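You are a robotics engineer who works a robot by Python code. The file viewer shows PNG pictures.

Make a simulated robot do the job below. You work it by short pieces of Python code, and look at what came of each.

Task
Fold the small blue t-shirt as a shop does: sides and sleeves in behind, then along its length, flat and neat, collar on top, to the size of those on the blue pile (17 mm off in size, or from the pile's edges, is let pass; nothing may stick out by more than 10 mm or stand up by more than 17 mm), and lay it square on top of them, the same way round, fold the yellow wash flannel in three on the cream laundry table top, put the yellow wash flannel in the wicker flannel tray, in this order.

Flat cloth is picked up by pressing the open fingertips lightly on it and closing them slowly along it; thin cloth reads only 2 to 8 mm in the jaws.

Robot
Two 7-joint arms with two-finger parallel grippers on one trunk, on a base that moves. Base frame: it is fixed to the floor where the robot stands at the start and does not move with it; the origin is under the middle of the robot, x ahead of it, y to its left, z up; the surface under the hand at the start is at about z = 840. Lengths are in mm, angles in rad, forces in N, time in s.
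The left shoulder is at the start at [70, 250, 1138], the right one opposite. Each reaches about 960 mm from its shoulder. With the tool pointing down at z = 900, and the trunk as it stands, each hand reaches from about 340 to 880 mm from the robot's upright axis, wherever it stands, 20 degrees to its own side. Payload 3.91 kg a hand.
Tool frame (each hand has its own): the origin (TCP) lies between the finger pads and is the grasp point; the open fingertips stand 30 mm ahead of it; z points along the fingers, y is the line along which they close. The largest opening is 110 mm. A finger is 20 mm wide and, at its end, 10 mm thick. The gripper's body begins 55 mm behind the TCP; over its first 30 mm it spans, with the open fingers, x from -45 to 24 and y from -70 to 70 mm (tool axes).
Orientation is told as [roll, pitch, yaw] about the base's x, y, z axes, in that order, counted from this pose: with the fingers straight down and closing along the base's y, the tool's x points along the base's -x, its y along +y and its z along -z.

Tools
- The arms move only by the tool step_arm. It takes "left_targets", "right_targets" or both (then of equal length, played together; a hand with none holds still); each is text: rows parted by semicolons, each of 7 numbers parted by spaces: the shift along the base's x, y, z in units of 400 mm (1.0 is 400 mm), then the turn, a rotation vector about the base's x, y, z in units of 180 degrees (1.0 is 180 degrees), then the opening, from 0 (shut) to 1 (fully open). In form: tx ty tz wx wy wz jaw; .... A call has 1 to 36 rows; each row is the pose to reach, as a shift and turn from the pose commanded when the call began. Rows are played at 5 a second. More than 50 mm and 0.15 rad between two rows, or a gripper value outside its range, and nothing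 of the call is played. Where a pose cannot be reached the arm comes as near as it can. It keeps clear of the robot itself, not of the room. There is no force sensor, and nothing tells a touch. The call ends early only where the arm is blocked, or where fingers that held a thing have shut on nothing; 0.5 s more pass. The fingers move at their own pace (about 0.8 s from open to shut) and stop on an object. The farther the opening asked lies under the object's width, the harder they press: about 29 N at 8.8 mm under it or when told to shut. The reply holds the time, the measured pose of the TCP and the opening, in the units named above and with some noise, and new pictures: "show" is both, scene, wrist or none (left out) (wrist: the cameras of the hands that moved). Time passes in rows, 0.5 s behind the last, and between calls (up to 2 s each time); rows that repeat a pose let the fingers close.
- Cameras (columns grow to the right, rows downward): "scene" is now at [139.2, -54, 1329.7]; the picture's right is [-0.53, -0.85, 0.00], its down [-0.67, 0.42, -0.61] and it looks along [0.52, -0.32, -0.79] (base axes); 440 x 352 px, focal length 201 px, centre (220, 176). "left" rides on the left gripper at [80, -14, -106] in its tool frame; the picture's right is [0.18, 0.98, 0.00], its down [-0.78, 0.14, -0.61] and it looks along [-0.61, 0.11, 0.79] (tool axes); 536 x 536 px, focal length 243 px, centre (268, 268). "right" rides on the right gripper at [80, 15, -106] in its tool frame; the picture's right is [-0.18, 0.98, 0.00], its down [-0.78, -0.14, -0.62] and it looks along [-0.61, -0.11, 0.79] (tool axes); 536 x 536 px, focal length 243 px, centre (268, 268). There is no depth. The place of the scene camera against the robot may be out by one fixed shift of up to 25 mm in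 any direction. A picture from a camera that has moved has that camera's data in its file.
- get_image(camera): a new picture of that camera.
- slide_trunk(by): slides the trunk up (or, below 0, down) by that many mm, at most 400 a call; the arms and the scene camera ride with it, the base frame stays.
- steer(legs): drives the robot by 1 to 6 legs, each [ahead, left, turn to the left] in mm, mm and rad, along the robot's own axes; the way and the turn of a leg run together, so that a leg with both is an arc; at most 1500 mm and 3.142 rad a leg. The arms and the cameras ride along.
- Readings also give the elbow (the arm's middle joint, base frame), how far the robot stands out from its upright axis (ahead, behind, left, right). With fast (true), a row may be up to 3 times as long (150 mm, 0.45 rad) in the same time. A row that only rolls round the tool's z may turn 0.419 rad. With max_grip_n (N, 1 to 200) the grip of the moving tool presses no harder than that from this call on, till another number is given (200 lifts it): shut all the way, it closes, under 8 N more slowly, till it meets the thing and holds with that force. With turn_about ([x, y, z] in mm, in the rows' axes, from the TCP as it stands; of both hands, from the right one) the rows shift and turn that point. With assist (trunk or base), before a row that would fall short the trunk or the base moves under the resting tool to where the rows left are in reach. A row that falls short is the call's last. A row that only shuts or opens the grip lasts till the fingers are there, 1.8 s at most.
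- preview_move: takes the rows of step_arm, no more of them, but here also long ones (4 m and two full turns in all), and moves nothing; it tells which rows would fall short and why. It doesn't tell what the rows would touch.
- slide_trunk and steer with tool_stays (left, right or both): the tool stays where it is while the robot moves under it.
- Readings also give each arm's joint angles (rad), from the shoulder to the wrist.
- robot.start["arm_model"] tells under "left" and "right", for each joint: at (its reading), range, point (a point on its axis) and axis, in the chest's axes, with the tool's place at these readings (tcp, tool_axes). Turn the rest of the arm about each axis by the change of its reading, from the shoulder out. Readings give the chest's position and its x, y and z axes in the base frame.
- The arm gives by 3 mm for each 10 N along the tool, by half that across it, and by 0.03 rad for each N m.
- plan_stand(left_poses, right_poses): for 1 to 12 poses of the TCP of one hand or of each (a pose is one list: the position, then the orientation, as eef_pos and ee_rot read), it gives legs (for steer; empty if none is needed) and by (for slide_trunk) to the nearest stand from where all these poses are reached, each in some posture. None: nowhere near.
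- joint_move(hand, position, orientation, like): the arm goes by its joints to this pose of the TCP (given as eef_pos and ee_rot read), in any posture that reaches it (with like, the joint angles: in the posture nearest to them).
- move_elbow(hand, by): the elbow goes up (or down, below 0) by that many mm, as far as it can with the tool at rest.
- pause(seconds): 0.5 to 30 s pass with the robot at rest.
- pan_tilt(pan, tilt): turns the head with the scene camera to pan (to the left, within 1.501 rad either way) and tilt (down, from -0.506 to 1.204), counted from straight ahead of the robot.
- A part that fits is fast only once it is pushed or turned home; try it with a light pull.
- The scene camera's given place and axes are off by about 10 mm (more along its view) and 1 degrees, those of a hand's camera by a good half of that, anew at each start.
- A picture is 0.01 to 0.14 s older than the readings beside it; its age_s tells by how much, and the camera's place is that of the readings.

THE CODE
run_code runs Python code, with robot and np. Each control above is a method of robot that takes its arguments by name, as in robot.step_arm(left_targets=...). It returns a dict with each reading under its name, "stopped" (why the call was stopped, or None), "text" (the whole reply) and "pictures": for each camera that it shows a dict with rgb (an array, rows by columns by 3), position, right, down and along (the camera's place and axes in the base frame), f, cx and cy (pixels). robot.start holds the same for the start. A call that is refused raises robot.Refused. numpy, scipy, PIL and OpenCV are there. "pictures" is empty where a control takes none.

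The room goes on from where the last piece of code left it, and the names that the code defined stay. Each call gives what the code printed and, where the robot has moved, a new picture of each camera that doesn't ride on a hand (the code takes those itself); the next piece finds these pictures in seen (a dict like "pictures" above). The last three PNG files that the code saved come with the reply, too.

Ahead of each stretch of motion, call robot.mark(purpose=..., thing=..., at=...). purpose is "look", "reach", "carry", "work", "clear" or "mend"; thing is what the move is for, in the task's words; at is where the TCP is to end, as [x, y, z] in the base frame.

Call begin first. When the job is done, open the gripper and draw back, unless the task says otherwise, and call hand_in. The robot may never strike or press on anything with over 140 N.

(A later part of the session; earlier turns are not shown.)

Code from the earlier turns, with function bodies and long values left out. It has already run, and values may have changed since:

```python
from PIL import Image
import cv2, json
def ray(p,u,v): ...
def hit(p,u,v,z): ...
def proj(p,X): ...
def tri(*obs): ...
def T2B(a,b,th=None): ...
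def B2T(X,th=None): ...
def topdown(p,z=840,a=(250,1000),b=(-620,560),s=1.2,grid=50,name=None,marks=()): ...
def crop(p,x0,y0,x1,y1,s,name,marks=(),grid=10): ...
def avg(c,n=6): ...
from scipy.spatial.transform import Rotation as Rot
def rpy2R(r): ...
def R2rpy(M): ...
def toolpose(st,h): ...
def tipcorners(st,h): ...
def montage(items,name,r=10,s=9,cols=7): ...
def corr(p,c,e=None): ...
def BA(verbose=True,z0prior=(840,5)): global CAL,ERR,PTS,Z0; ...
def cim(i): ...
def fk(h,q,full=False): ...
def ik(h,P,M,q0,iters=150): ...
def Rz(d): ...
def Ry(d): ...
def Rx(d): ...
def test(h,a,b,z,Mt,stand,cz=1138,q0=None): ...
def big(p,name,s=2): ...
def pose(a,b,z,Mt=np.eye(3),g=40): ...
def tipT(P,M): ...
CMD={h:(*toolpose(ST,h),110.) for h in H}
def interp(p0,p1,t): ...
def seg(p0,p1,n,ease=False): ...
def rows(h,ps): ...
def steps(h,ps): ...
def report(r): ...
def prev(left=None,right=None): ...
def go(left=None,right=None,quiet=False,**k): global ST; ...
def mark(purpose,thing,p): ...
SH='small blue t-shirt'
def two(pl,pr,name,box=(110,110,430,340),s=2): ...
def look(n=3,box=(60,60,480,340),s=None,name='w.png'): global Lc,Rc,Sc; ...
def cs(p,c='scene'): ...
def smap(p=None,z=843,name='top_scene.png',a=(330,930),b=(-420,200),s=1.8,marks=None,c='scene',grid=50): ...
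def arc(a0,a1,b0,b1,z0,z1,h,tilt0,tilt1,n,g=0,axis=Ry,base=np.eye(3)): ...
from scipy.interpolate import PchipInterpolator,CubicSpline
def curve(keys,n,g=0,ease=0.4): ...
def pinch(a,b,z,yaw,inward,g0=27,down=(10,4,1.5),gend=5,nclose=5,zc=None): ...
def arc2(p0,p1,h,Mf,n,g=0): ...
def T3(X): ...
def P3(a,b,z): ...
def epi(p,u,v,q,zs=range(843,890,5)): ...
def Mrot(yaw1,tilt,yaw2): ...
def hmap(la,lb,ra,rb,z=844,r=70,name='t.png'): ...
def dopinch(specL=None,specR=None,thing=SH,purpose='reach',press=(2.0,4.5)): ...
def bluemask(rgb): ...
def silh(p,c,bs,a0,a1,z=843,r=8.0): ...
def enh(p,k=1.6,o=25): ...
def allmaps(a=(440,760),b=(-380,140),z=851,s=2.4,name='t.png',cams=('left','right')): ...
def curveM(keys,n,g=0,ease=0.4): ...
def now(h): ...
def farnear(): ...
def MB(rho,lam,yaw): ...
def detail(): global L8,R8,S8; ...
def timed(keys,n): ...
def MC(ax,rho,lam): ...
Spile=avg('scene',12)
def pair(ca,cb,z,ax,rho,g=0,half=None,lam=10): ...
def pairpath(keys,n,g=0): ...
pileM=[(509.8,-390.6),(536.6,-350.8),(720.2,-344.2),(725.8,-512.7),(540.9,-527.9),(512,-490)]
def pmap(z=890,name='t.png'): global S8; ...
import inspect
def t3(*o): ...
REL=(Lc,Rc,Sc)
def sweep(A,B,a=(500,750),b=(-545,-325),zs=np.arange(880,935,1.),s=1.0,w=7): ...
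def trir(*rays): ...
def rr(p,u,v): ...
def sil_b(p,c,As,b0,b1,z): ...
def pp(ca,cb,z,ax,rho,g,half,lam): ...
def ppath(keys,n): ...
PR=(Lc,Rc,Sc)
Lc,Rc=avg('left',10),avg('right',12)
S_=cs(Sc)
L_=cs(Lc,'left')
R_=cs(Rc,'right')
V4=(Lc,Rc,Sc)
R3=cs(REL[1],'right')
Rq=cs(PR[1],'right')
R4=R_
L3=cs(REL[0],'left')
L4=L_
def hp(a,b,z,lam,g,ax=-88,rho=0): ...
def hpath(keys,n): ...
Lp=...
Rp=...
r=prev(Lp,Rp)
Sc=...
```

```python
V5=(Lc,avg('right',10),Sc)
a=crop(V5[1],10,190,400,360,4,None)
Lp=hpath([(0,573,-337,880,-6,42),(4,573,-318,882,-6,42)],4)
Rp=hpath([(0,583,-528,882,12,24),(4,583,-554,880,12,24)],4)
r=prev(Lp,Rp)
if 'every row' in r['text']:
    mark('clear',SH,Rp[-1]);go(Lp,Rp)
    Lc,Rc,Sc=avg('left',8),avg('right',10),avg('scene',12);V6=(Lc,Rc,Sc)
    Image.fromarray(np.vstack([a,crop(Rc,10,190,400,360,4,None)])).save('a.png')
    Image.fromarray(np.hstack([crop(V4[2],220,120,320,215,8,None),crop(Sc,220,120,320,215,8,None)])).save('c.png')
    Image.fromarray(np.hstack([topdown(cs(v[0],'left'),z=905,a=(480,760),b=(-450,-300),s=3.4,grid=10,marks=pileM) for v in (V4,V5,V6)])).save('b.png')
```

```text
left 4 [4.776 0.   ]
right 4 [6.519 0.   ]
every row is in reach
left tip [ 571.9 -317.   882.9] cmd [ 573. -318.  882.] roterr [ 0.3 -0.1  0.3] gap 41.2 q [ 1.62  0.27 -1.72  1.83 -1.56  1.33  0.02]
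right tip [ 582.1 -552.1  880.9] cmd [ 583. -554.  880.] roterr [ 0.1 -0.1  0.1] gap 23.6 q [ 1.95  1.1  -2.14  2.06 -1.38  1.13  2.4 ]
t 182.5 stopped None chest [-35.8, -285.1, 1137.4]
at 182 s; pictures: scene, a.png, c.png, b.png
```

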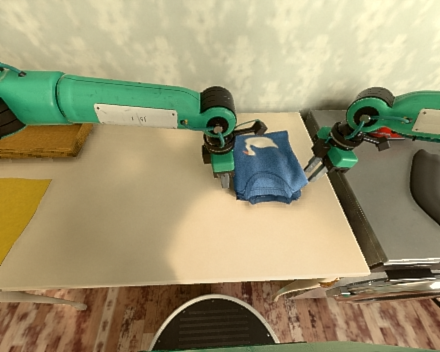

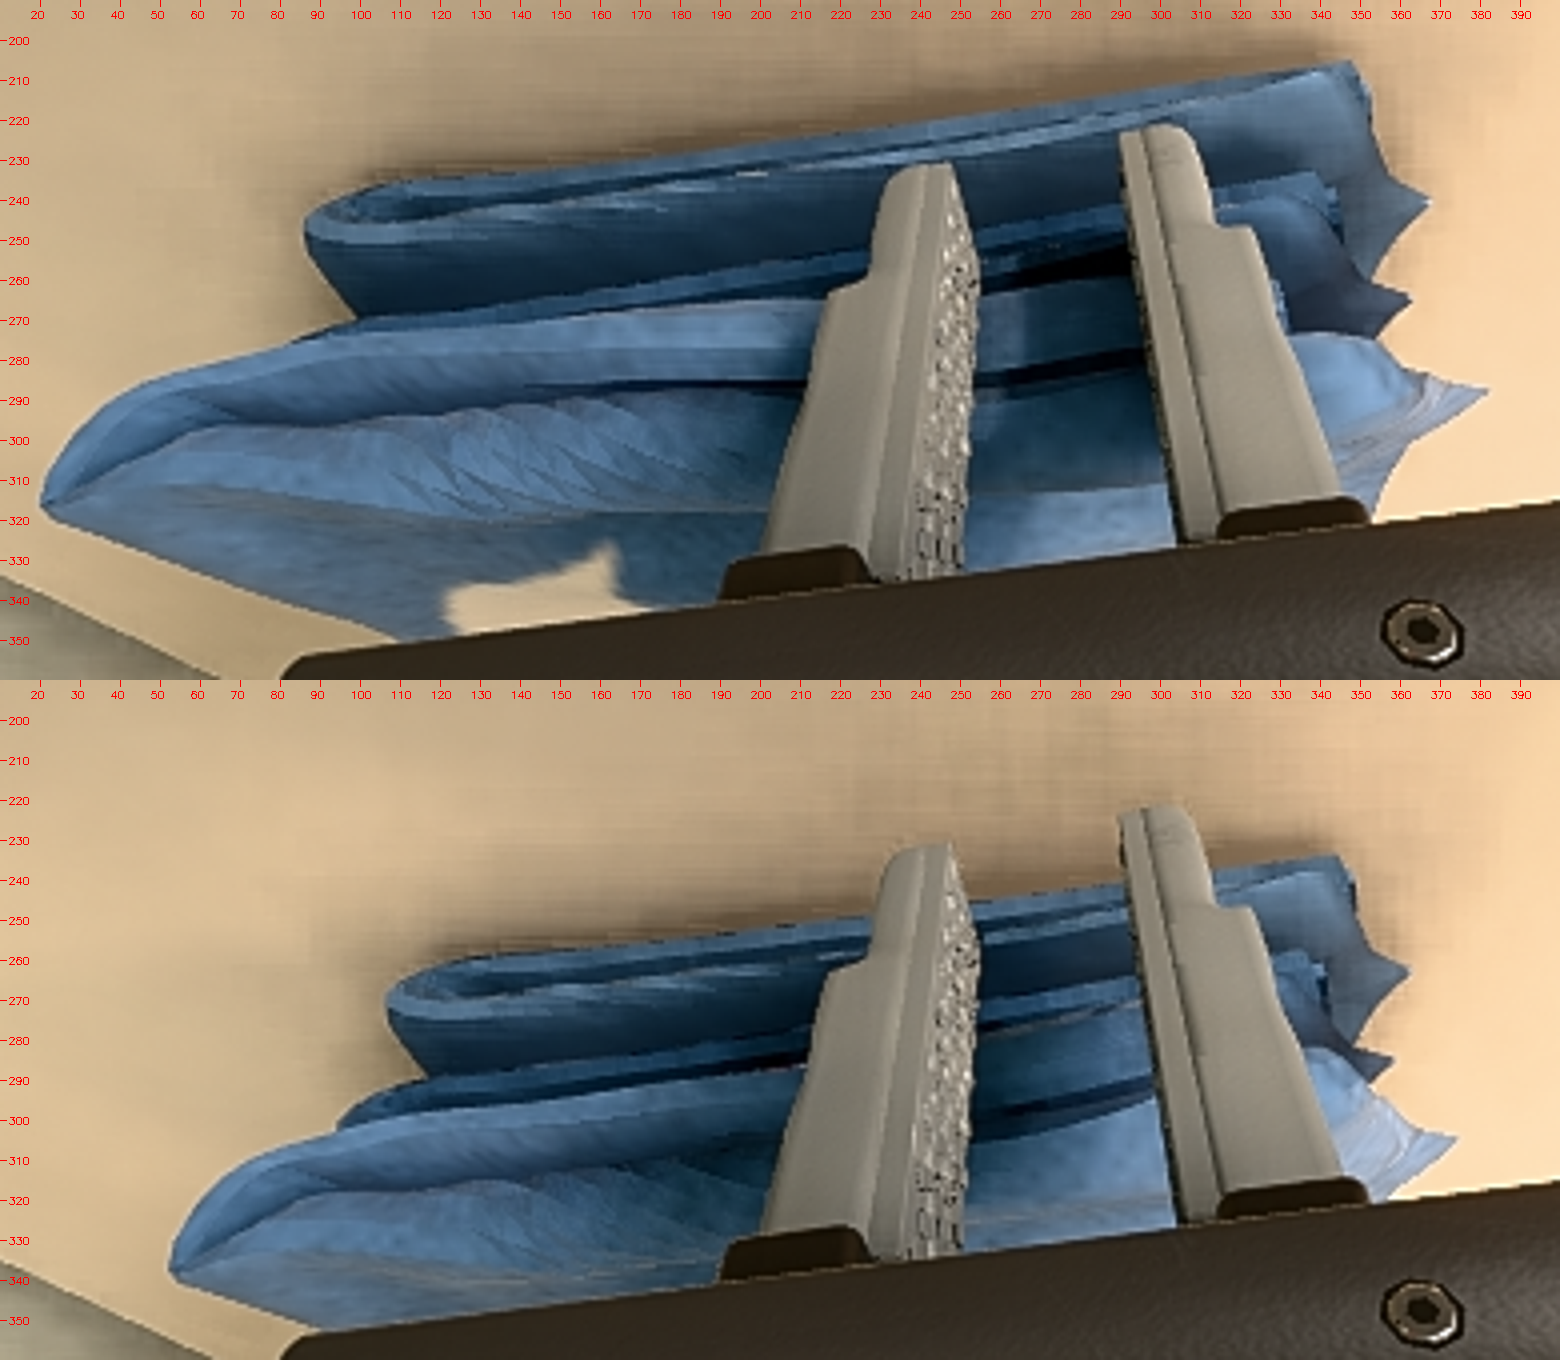

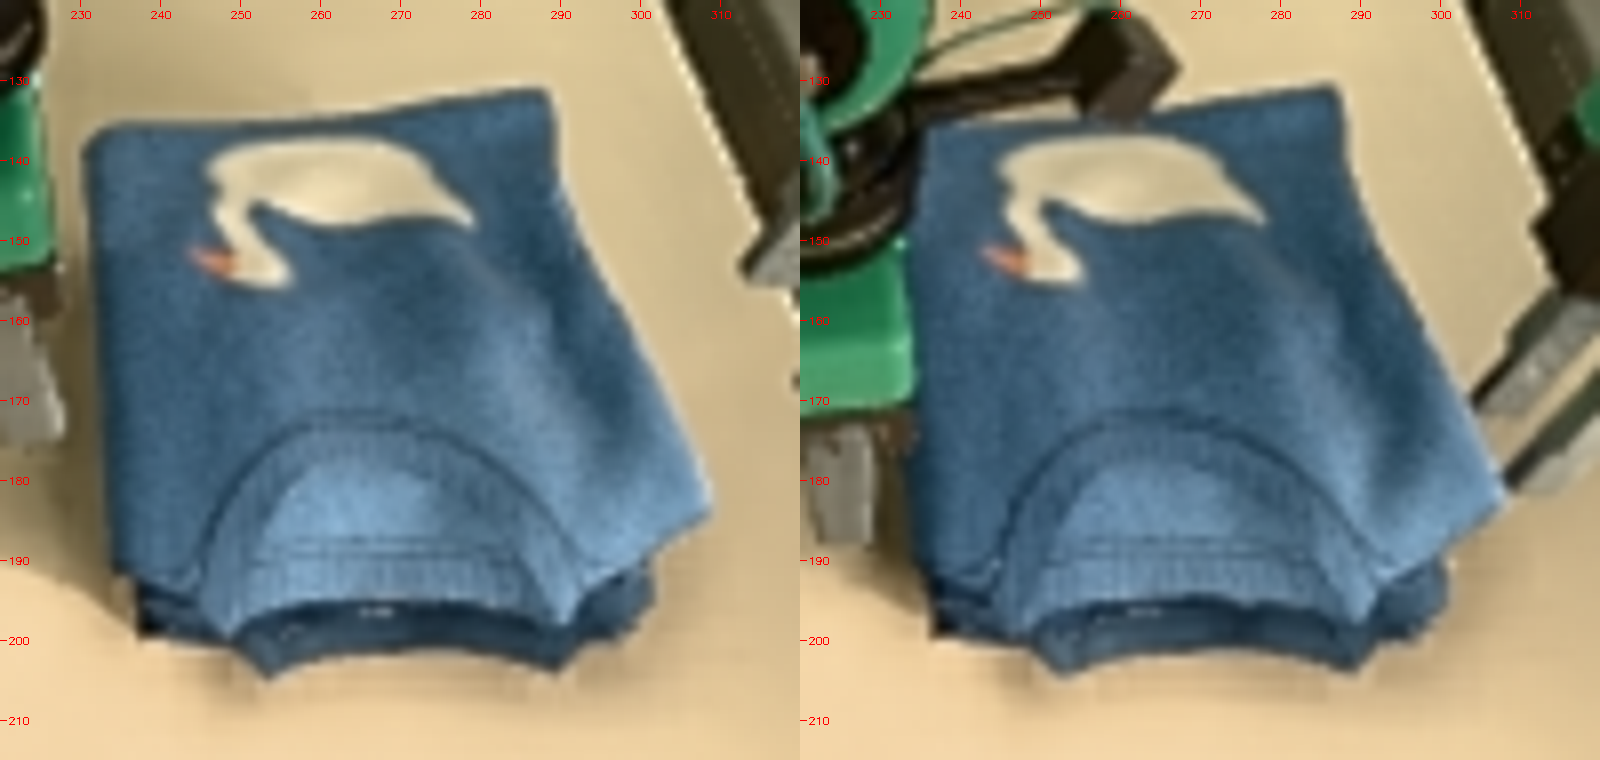

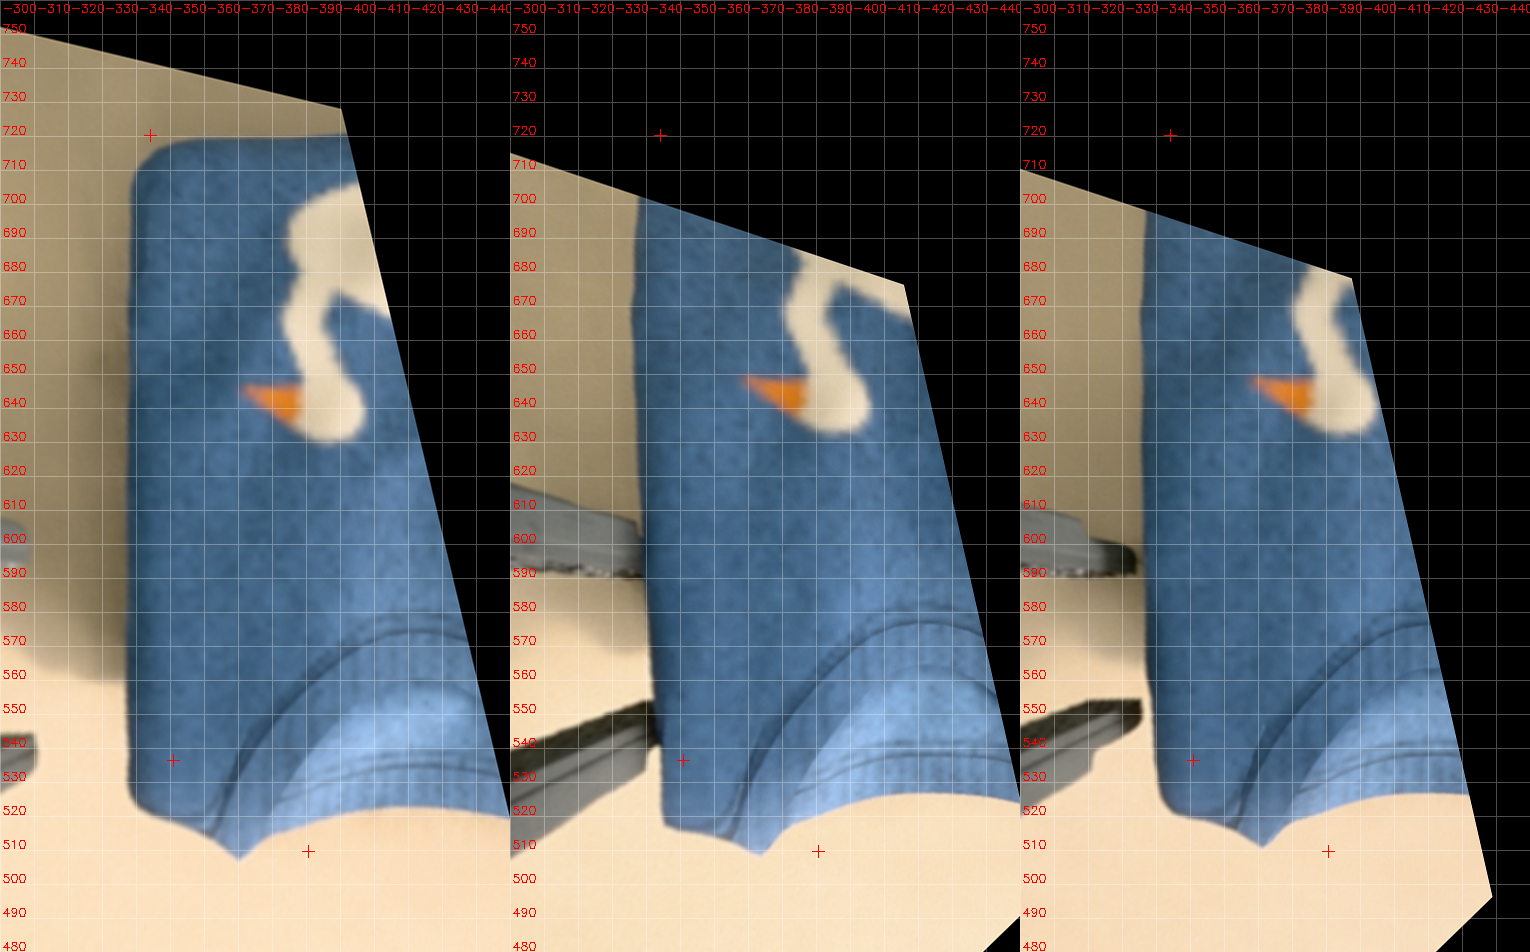

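```python
R6=cs(V6[1],'right');R5=cs(V5[1],'right');S6=cs(V6[2])
print('bottom neck',T3(hit(S6,252.8,205,849)).round(1),T3(hit(S6,288.6,204.5,849)).round(1),'before',T3(hit(cs(V4[2]),253.7,205,849)).round(1),T3(hit(cs(V4[2]),289.5,204.7,849)).round(1))
print('bottom neck R cam',T3(hit(R6,362.5,263,850)).round(1),T3(hit(R4,349,225.5,850)).round(1))
print('lower edge now',[T3(hit(R6,u,v,887)).round(1) for u,v in ((294,269),(258,277),(210,287),(150,294))])
print('lower edge before',[T3(hit(R4,u,v,887)).round(1) for u,v in ((300,215),(270,224),(240,230.5),(180,242))])
print('R shoulder',t3((S6,308.3,182.5),(R6,339,282)))
print('farR',t3((S6,287.2,130.5),(R6,53,337)))
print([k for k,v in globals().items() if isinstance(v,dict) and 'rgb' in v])
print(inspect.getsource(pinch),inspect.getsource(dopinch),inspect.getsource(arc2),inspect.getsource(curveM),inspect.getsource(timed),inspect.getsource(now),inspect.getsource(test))
```

```text
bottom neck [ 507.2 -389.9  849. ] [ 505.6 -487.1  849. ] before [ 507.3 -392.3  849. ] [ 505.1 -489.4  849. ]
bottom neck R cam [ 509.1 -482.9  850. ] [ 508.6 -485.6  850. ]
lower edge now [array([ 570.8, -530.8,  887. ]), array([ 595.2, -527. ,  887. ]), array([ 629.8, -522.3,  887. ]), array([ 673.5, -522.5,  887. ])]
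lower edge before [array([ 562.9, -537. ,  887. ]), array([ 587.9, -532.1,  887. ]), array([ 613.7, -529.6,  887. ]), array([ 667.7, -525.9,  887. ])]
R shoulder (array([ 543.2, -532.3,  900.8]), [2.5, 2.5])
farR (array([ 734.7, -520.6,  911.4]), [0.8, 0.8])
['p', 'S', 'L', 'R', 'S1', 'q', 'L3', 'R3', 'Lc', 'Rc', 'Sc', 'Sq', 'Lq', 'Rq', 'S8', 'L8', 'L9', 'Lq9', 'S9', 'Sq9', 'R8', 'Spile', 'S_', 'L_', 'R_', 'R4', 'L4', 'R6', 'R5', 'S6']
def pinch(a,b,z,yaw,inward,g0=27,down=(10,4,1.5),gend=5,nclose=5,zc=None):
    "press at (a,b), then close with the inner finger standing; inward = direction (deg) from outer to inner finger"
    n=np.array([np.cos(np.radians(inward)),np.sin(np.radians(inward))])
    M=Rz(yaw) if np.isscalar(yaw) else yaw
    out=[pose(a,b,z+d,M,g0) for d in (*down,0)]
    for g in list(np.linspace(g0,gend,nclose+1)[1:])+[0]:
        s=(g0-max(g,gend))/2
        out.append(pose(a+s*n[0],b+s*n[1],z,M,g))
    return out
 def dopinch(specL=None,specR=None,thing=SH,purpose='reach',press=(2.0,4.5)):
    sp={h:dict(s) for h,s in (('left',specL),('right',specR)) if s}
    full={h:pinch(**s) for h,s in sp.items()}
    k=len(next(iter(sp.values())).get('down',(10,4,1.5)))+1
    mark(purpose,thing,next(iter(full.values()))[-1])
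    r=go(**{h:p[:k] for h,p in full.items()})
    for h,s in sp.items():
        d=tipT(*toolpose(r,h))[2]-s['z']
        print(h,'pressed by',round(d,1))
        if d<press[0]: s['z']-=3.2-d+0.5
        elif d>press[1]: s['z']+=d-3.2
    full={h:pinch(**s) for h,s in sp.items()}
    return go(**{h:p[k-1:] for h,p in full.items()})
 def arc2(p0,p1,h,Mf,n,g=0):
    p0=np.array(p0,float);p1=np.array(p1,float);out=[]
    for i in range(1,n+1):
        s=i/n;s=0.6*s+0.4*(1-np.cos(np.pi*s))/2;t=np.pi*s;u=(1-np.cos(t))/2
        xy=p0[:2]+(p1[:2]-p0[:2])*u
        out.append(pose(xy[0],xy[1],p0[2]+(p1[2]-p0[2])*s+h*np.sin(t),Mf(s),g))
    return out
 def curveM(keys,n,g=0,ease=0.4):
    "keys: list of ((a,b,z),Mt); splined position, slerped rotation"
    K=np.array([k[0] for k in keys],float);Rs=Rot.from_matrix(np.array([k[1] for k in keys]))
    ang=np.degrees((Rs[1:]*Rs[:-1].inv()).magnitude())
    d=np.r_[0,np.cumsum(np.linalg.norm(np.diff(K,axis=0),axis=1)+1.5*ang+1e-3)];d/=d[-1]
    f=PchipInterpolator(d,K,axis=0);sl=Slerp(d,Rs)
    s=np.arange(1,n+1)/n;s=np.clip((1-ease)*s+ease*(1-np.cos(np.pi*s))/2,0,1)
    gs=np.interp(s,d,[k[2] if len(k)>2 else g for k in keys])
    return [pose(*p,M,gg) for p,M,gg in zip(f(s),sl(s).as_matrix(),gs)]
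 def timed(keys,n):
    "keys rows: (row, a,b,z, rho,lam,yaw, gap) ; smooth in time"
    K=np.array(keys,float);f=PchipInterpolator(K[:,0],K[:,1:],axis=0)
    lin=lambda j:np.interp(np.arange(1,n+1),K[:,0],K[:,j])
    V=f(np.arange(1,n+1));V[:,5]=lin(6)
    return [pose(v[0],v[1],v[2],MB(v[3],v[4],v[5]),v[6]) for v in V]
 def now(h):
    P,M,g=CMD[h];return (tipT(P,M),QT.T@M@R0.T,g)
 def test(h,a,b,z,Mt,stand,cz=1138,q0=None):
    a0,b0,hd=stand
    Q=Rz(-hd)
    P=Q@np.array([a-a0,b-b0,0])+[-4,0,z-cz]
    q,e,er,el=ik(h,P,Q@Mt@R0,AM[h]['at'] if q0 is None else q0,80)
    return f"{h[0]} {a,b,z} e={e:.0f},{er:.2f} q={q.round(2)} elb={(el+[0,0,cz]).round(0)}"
at 182 s; pictures: none, as the robot has not moved
```

```python
ims=[]
for k in ['S','S1','Sq','S9','Sq9','p','q']:
    v=globals()[k];print(k,v['rgb'].shape,T3(v['position']).round(0))
for k in ['L','R','L8','L9','Lq9','R8','Lq']:
    v=globals()[k];print(k,v['rgb'].shape,T3(v['position']).round(0))
def lab(im,t):
    cv2.putText(im,t,(60,40),0,1,(0,0,255),2);return im
ims=[lab(topdown(cs(globals()[k]),z=850,a=(420,860),b=(-360,180),s=1.3,grid=50),k) for k in ['S1','S9']]
ims+= [lab(topdown(globals()[k],z=850,a=(420,860),b=(-360,180),s=1.3,grid=50),k) for k in ['Sq','Sq9']]
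Image.fromarray(np.vstack([np.hstack(ims[:2]),np.hstack(ims[2:])])).save('a.png')
import os,glob;print(sorted(glob.glob('*.png'),key=os.path.getmtime))
```

```text
S (352, 440, 3) [ 149.    9. 1330.]
S1 (352, 440, 3) [ 203. -119. 1330.]
Sq (352, 440, 3) [ 246. -291. 1330.]
S9 (352, 440, 3) [ 204. -118. 1329.]
Sq9 (352, 440, 3) [ 213. -132. 1329.]
p (536, 536, 3) [ 393. -274. 1009.]
q (536, 536, 3) [735. 157. 970.]
L (536, 536, 3) [ 343.  233. 1180.]
R (536, 536, 3) [ 458. -130. 1240.]
L8 (536, 536, 3) [ 486. -425. 1230.]
L9 (536, 536, 3) [ 590.  -98. 1028.]
Lq9 (536, 536, 3) [ 587. -104. 1028.]
R8 (536, 536, 3) [ 467. -612. 1204.]
Lq (536, 536, 3) [ 480. -429. 1232.]
['top_left.png', 'top_right.png', 'f_left.png', 'f_right.png', 'f_s.png', 'm.png', 'pile.png', 'top_scene.png', 'scene.png', 'c1.png', 'c2.png', 'c3.png', 'right.png', 'left.png', 's.png', 't.png', 'w.png', 'c.png', 'b.png', 'a.png']
at 182 s; pictures: a.png
```

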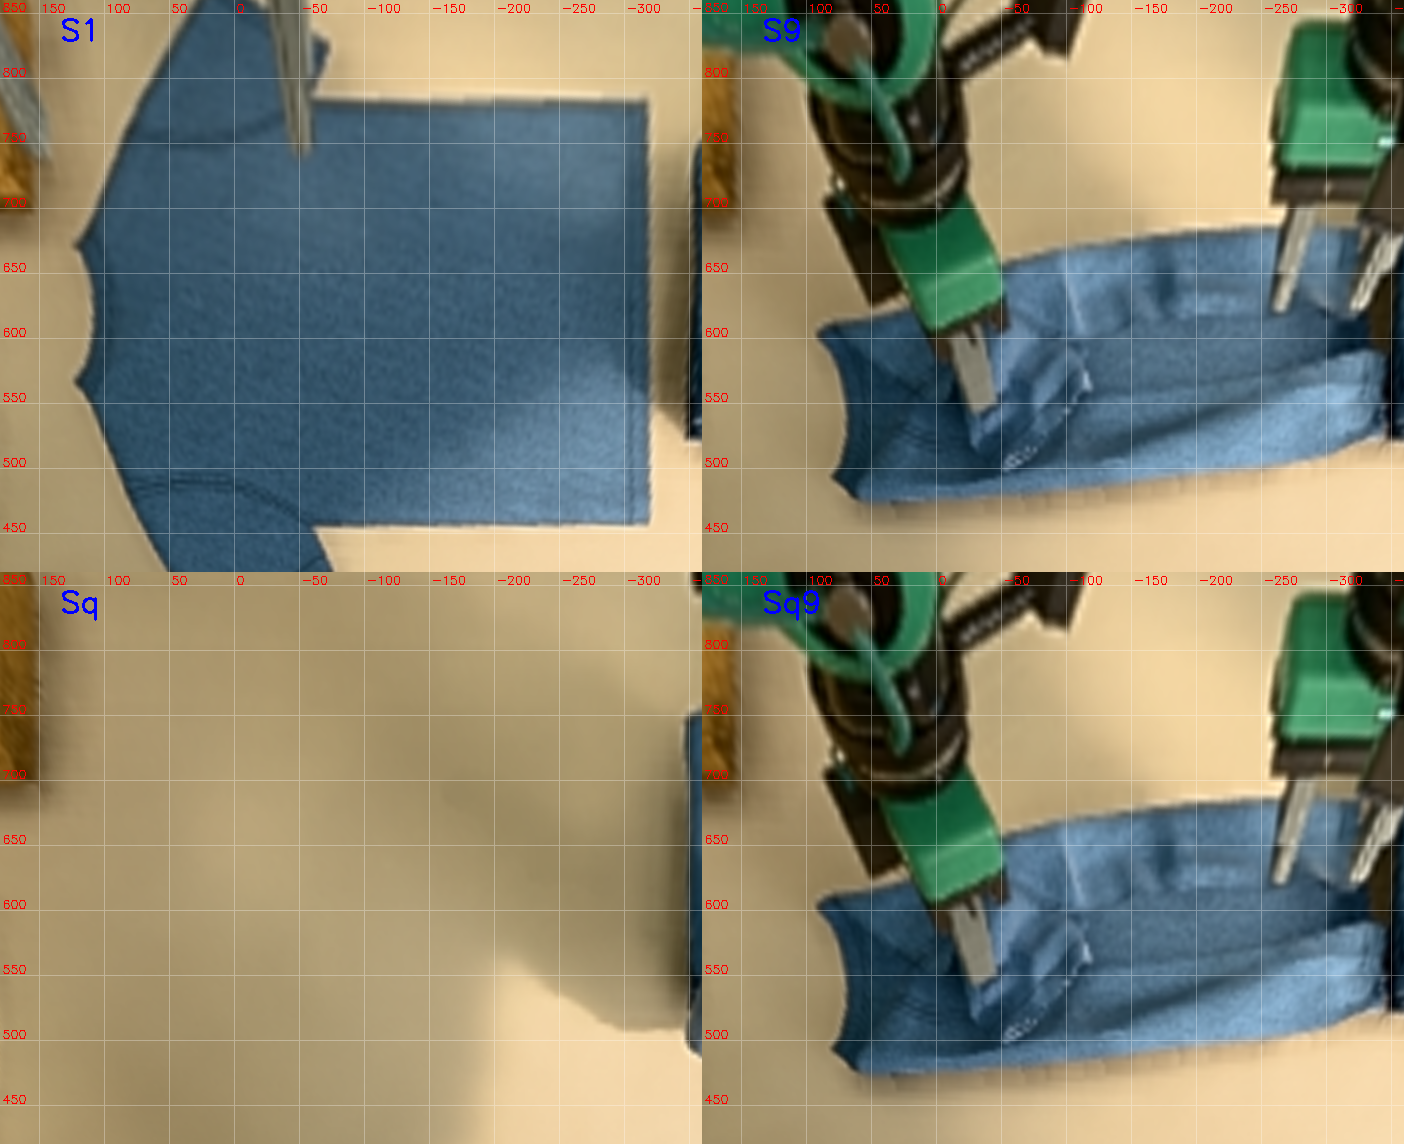

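```python
ims=[Image.open(f).convert('RGB') for f in ['top_scene.png','c1.png','c2.png','c3.png','right.png','left.png']]
print([i.size for i in ims])
W=Image.new('RGB',(1800,1200))
for k,i in enumerate(ims):
    i=i.copy();i.thumbnail((600,600));W.paste(i,((k%3)*600,(k//3)*600))
W.save('a.png')
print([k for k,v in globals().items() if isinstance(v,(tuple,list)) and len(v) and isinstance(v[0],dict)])
```

```text
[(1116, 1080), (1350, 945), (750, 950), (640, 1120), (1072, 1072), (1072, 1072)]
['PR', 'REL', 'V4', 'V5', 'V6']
at 182 s; pictures: a.png
```

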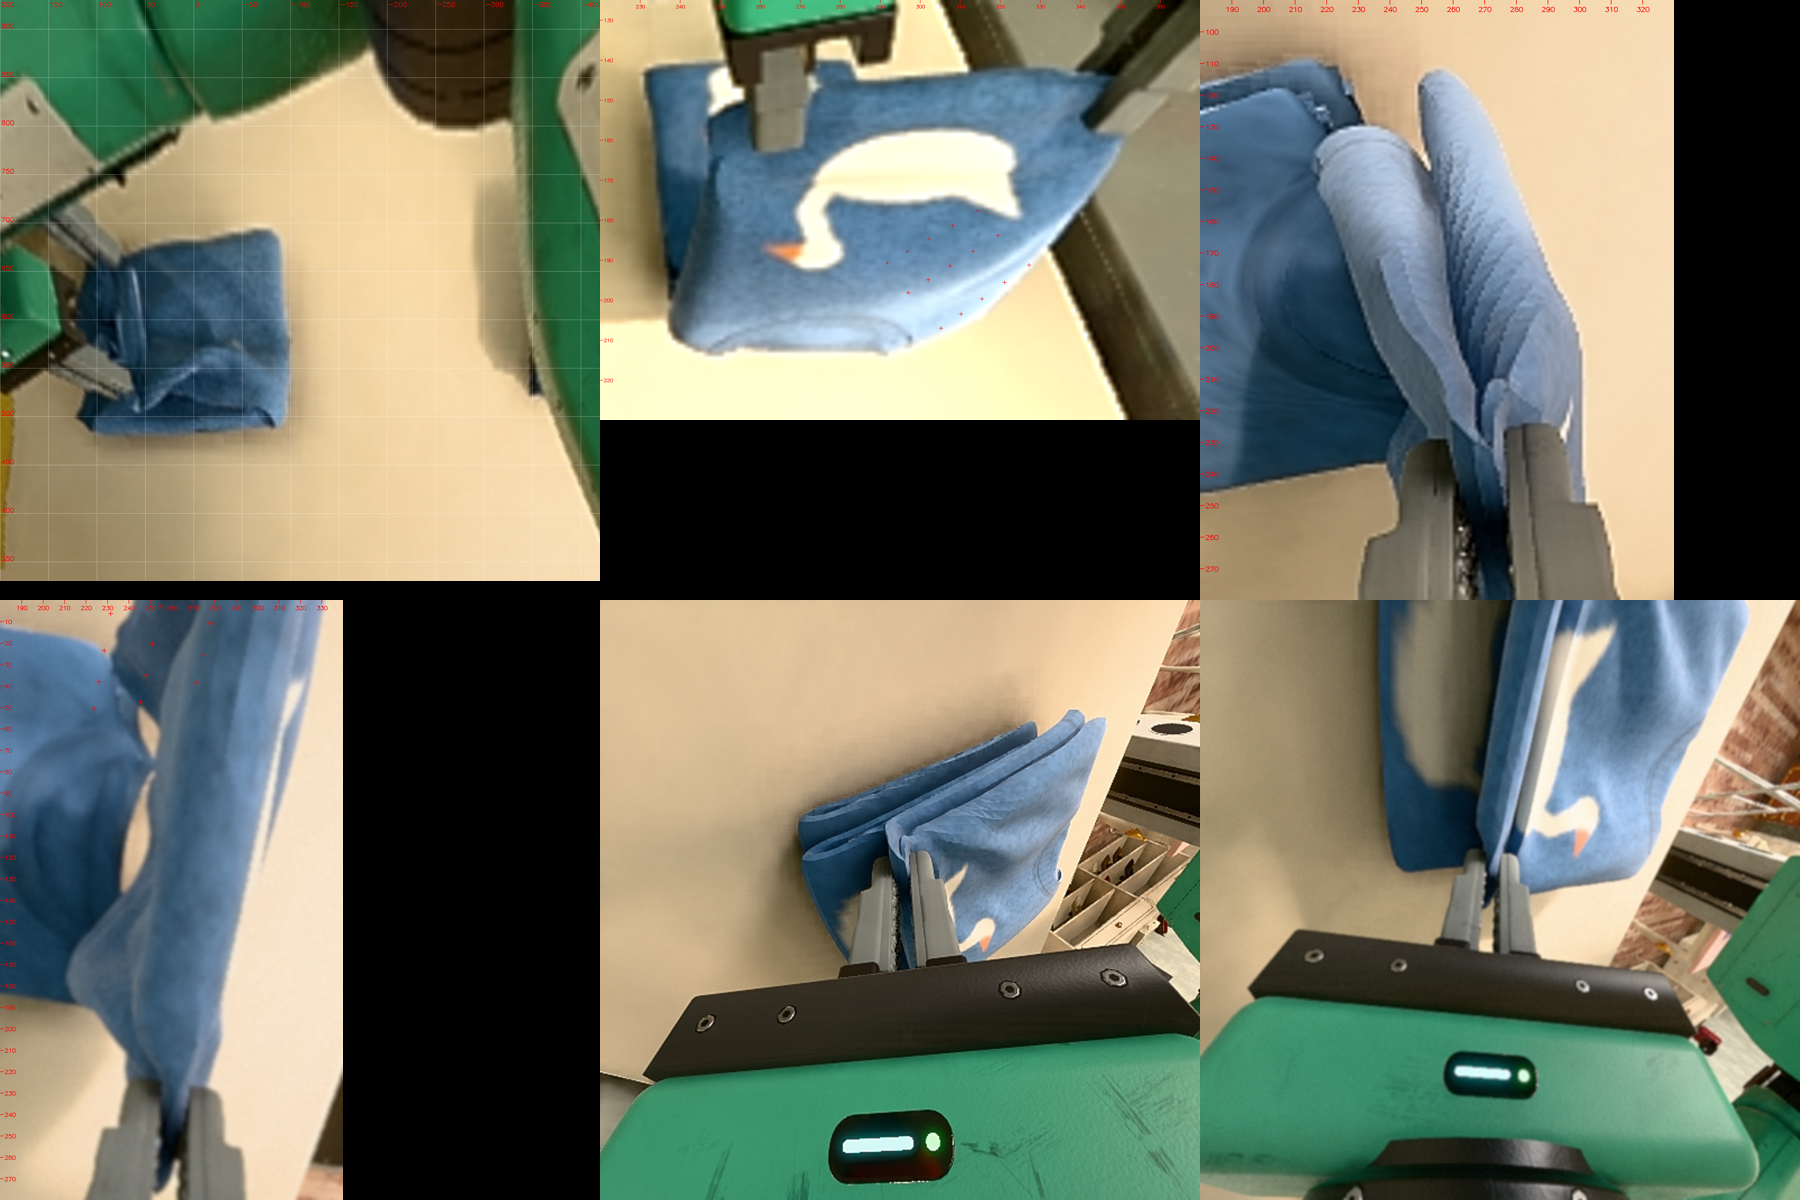

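```python
print([T3(hit(L3,u,v,z)).round(1) for u,v in ((258,205),(262,165),(268,120)) for z in (885,895)])
Lp=hpath([(0,573,-318,882,-6,42,-88,0),(3,585,-318,932,-7,42,-88,0),(7,680,-350,952,-10,44,-87,-12),(10,716,-366,930,-10,44,-87,-20)],10)
Rp=hpath([(0,583,-554,880,12,24,-88,0),(3,595,-552,932,12,28,-88,0),(7,696,-520,955,10,40,-87,-18),(10,738,-501,934,10,42,-87,-28)],10)
r=prev(Lp,Rp)
if 'every row' in r['text']:
    mark('mend',SH,Rp[-1]);go(Lp,Rp)
    look(6)
    Image.fromarray(np.hstack([Lc['rgb'],Rc['rgb']])).resize((1608,804),Image.LANCZOS).save('w.png')
    hmap(715,-370,725,-500,z=893,r=60)
    print(T3(cs(Lc,'left')['position']),T3(cs(Rc,'right')['position']))
```

```text
[array([ 727.9, -364.4,  885. ]), array([ 729.8, -367. ,  895. ]), array([ 731.9, -399.5,  885. ]), array([ 733.7, -400.6,  895. ]), array([ 734.7, -433.5,  885. ]), array([ 736.3, -433. ,  895. ])]
left 10 [33.38   0.071]
right 10 [36.483  0.105]
every row is in reach
left tip [ 714.1 -364.7  931.3] cmd [ 716. -366.  930.] roterr [ 0.5  0.3 -0.1] gap 44.2 q [ 1.57 -0.   -1.56  0.96 -1.19  1.62 -0.54]
right tip [ 736.3 -498.8  935. ] cmd [ 738. -501.  934.] roterr [0.4 0.1 0.3] gap 41.5 q [ 1.78  0.51 -2.02  1.09 -0.87  1.71  2.06]
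t 185.1 stopped None chest [-35.0, -285.0, 1137.9]
[ 776.8 -422.  1067. ] [ 785.1 -593.5 1037.2]
at 185 s; pictures: scene, w.png, t.png
```

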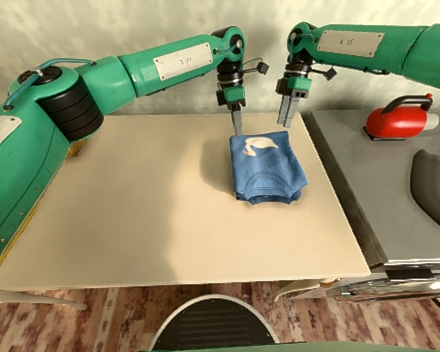

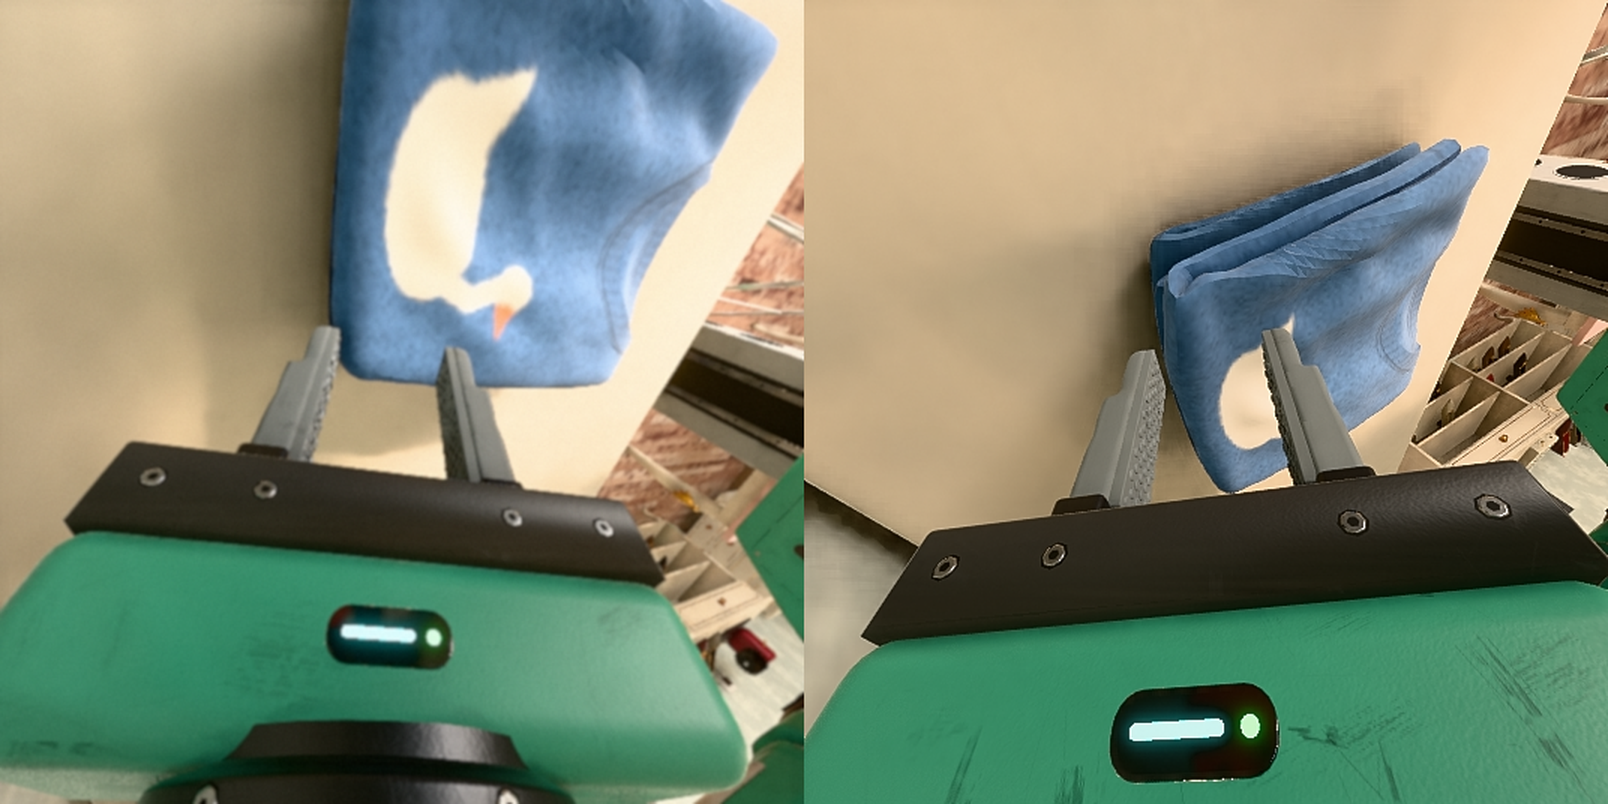

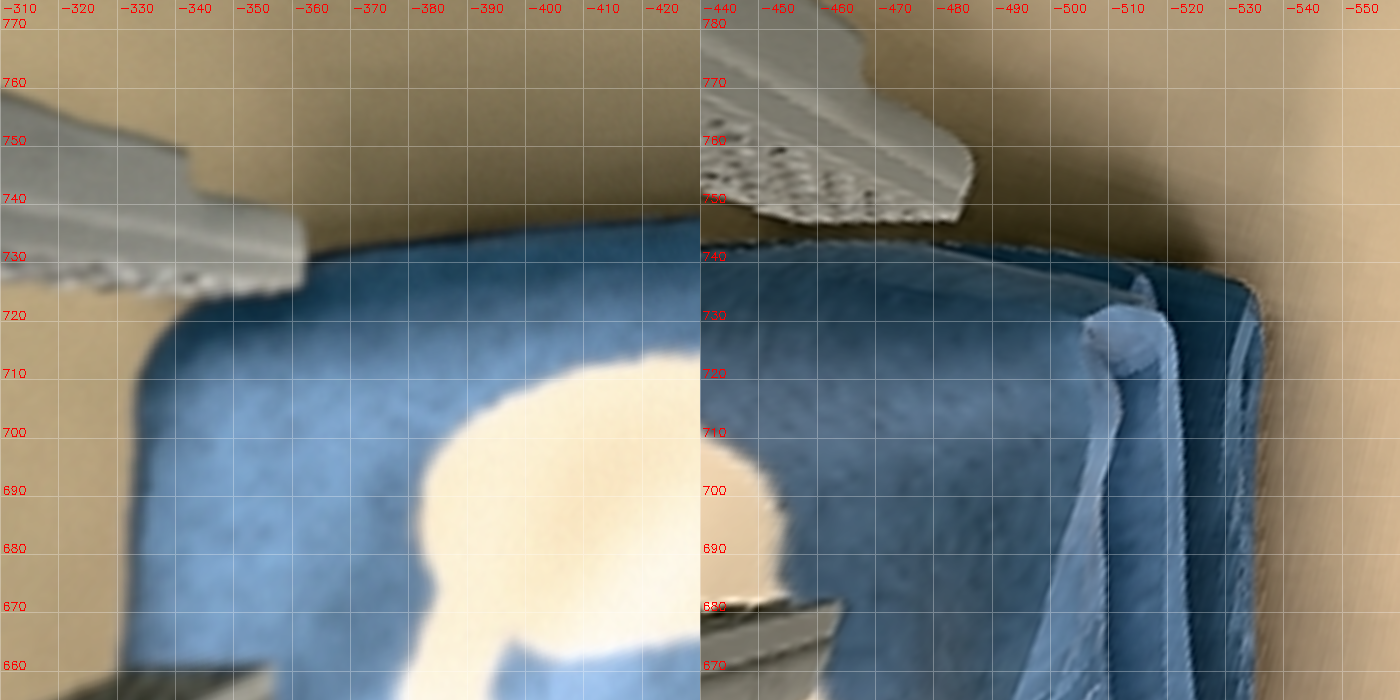

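```python
Lp=hpath([(0,716,-366,930,-10,44,-87,-20),(3,713.5,-366,900,-10,44,-87,-20),(5,712,-366,890.5,-10,44,-87,-20),(10,704,-366,886,-10,6,-87,-20),(11,704,-366,886,-10,0,-87,-20)],11)
Rp=hpath([(0,738,-501,934,10,42,-87,-28),(3,725,-501,905,10,42,-87,-28),(5,720,-501,895,10,42,-87,-28),(10,714,-501,889,10,6,-87,-28),(11,714,-501,889,10,0,-87,-28)],11)
r=prev(Lp,Rp)
if 'every row' in r['text']:
    mark('mend',SH,Rp[-1]);go(Lp,Rp)
    look(6)
    Image.fromarray(np.hstack([Lc['rgb'],Rc['rgb']])).resize((1608,804),Image.LANCZOS).save('w.png')
```

```text
left 11 [12.255  0.   ]
right 11 [12.692  0.   ]
every row is in reach
left tip [ 702.5 -364.4  892.4] cmd [ 704. -366.  886.] roterr [0.1 0.3 0.1] gap 7.3 q [ 1.51  0.02 -1.58  1.   -1.22  1.56 -0.52]
right tip [ 712.8 -499.8  893.3] cmd [ 714. -501.  889.] roterr [0.1 0.2 0.1] gap 8.1 q [ 1.74  0.56 -2.03  1.2  -0.9   1.62  2.09]
t 188.0 stopped None chest [-36.4, -283.9, 1137.9]
at 188 s; pictures: scene, w.png
```

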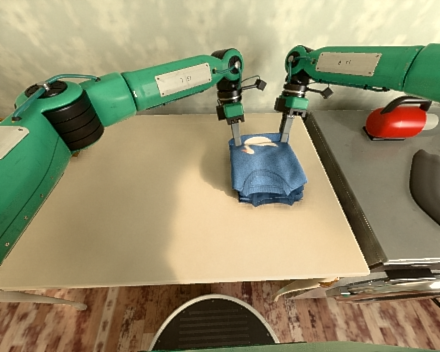

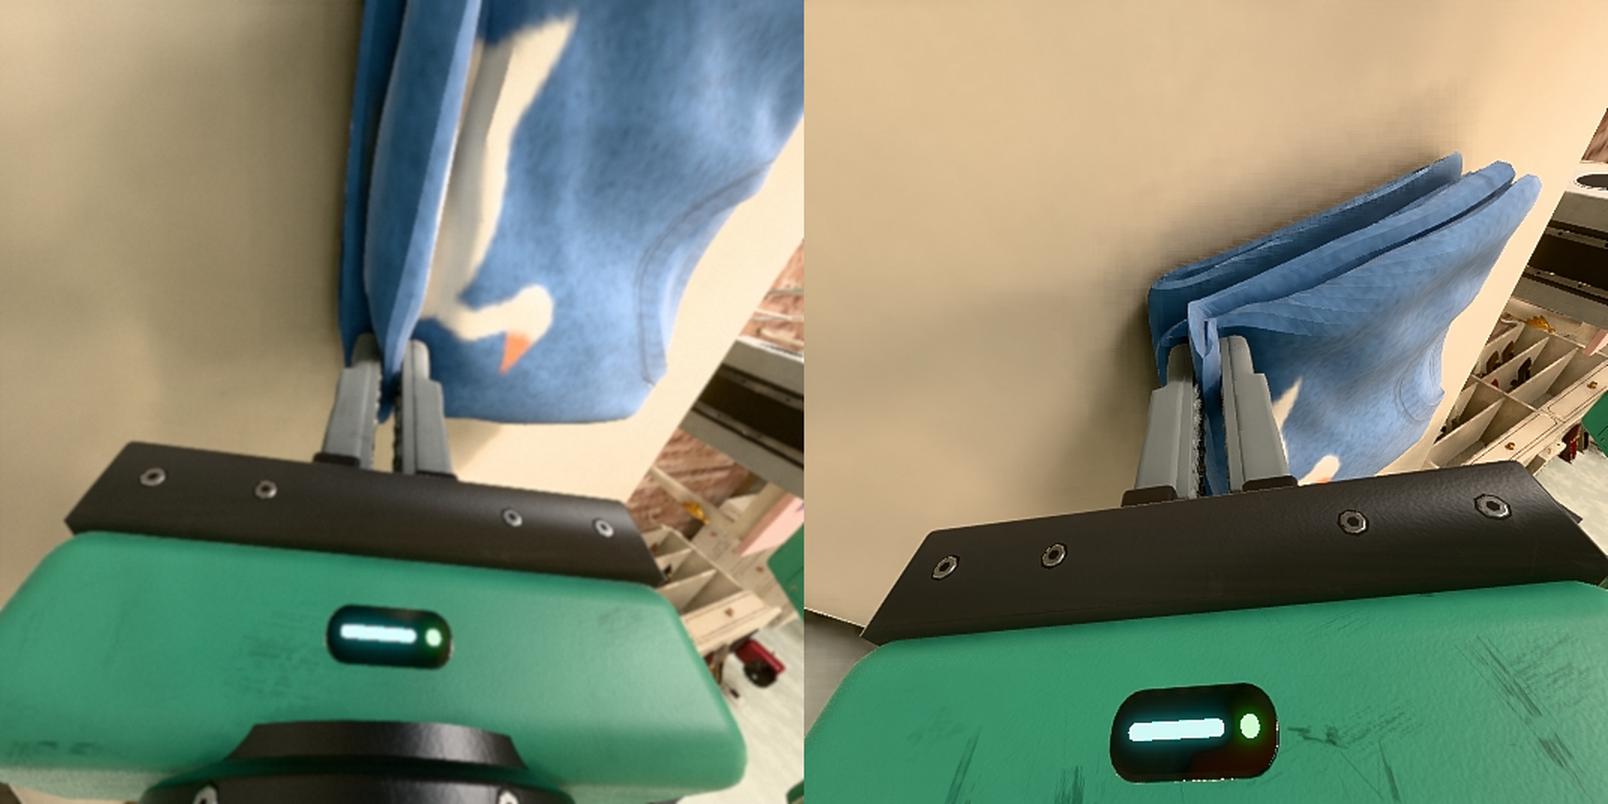

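```python
def blend(P,h,n):
    "fade the present commanded offset out over the first n rows of path P (P[0] is row 0)"
    p0=P[0];c=CMD[h];dp=c[0]-p0[0];dr=Rot.from_matrix(c[1]@p0[1].T).as_rotvec();out=[]
    for i,p in enumerate(P[1:],1):
        w=max(0,1-i/n);out.append((p[0]+w*dp,Rot.from_rotvec(w*dr).as_matrix()@p[1],p[2]))
    return out
def ppath0(keys,n,nb=5):
    K=np.array(keys,float);f=PchipInterpolator(K[:,0],K[:,1:],axis=0)
    P=[pp(*v) for v in f(np.arange(0,n+1))]
    return blend([p[0] for p in P],'left',nb),blend([p[1] for p in P],'right',nb)
hf=68
Lp,Rp=ppath0([(0,709,-433.5,887,-86,-24,0,hf,10),(2,706,-433.5,915,-86,-20,0,hf,10),(6,695,-433,1010,-86,0,0,hf,10),(10,705,-415,1100,-87,18,0,hf,10),(15,760,-280,1105,-89,24,0,hf,10),(20,790,-192,1090,-90,25,0,hf,10)],20)
r=prev(Lp,Rp)
if 'every row' in r['text']:
    mark('mend',SH,Rp[-1]);go(Lp,Rp)
    look(4)
    Image.fromarray(np.hstack([Lc['rgb'],Rc['rgb']])).resize((1608,804),Image.LANCZOS).save('w.png')
    Image.fromarray(Sc['rgb']).resize((1320,1056),Image.LANCZOS).save('s.png')
```

```text
left 20 [35.772  0.092]
right 20 [35.298  0.114]
every row is in reach
left tip [ 787.8 -122.7 1090.4] cmd [ 788.9 -124.  1090. ] roterr [0.2 0.2 0.4] gap 6.8 q [ 1.86  0.63 -1.59  1.59 -1.59  1.32 -0.63]
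right tip [ 790.4 -258.1 1092.6] cmd [ 791.1 -260.  1091.5] roterr [ 0.1 -0.2  0. ] gap 7.2 q [ 2.09  0.29 -1.92  1.46 -1.39  1.1   2.7 ]
t 193.2 stopped None chest [-34.2, -283.5, 1138.4]
at 194 s; pictures: scene, w.png, s.png
```

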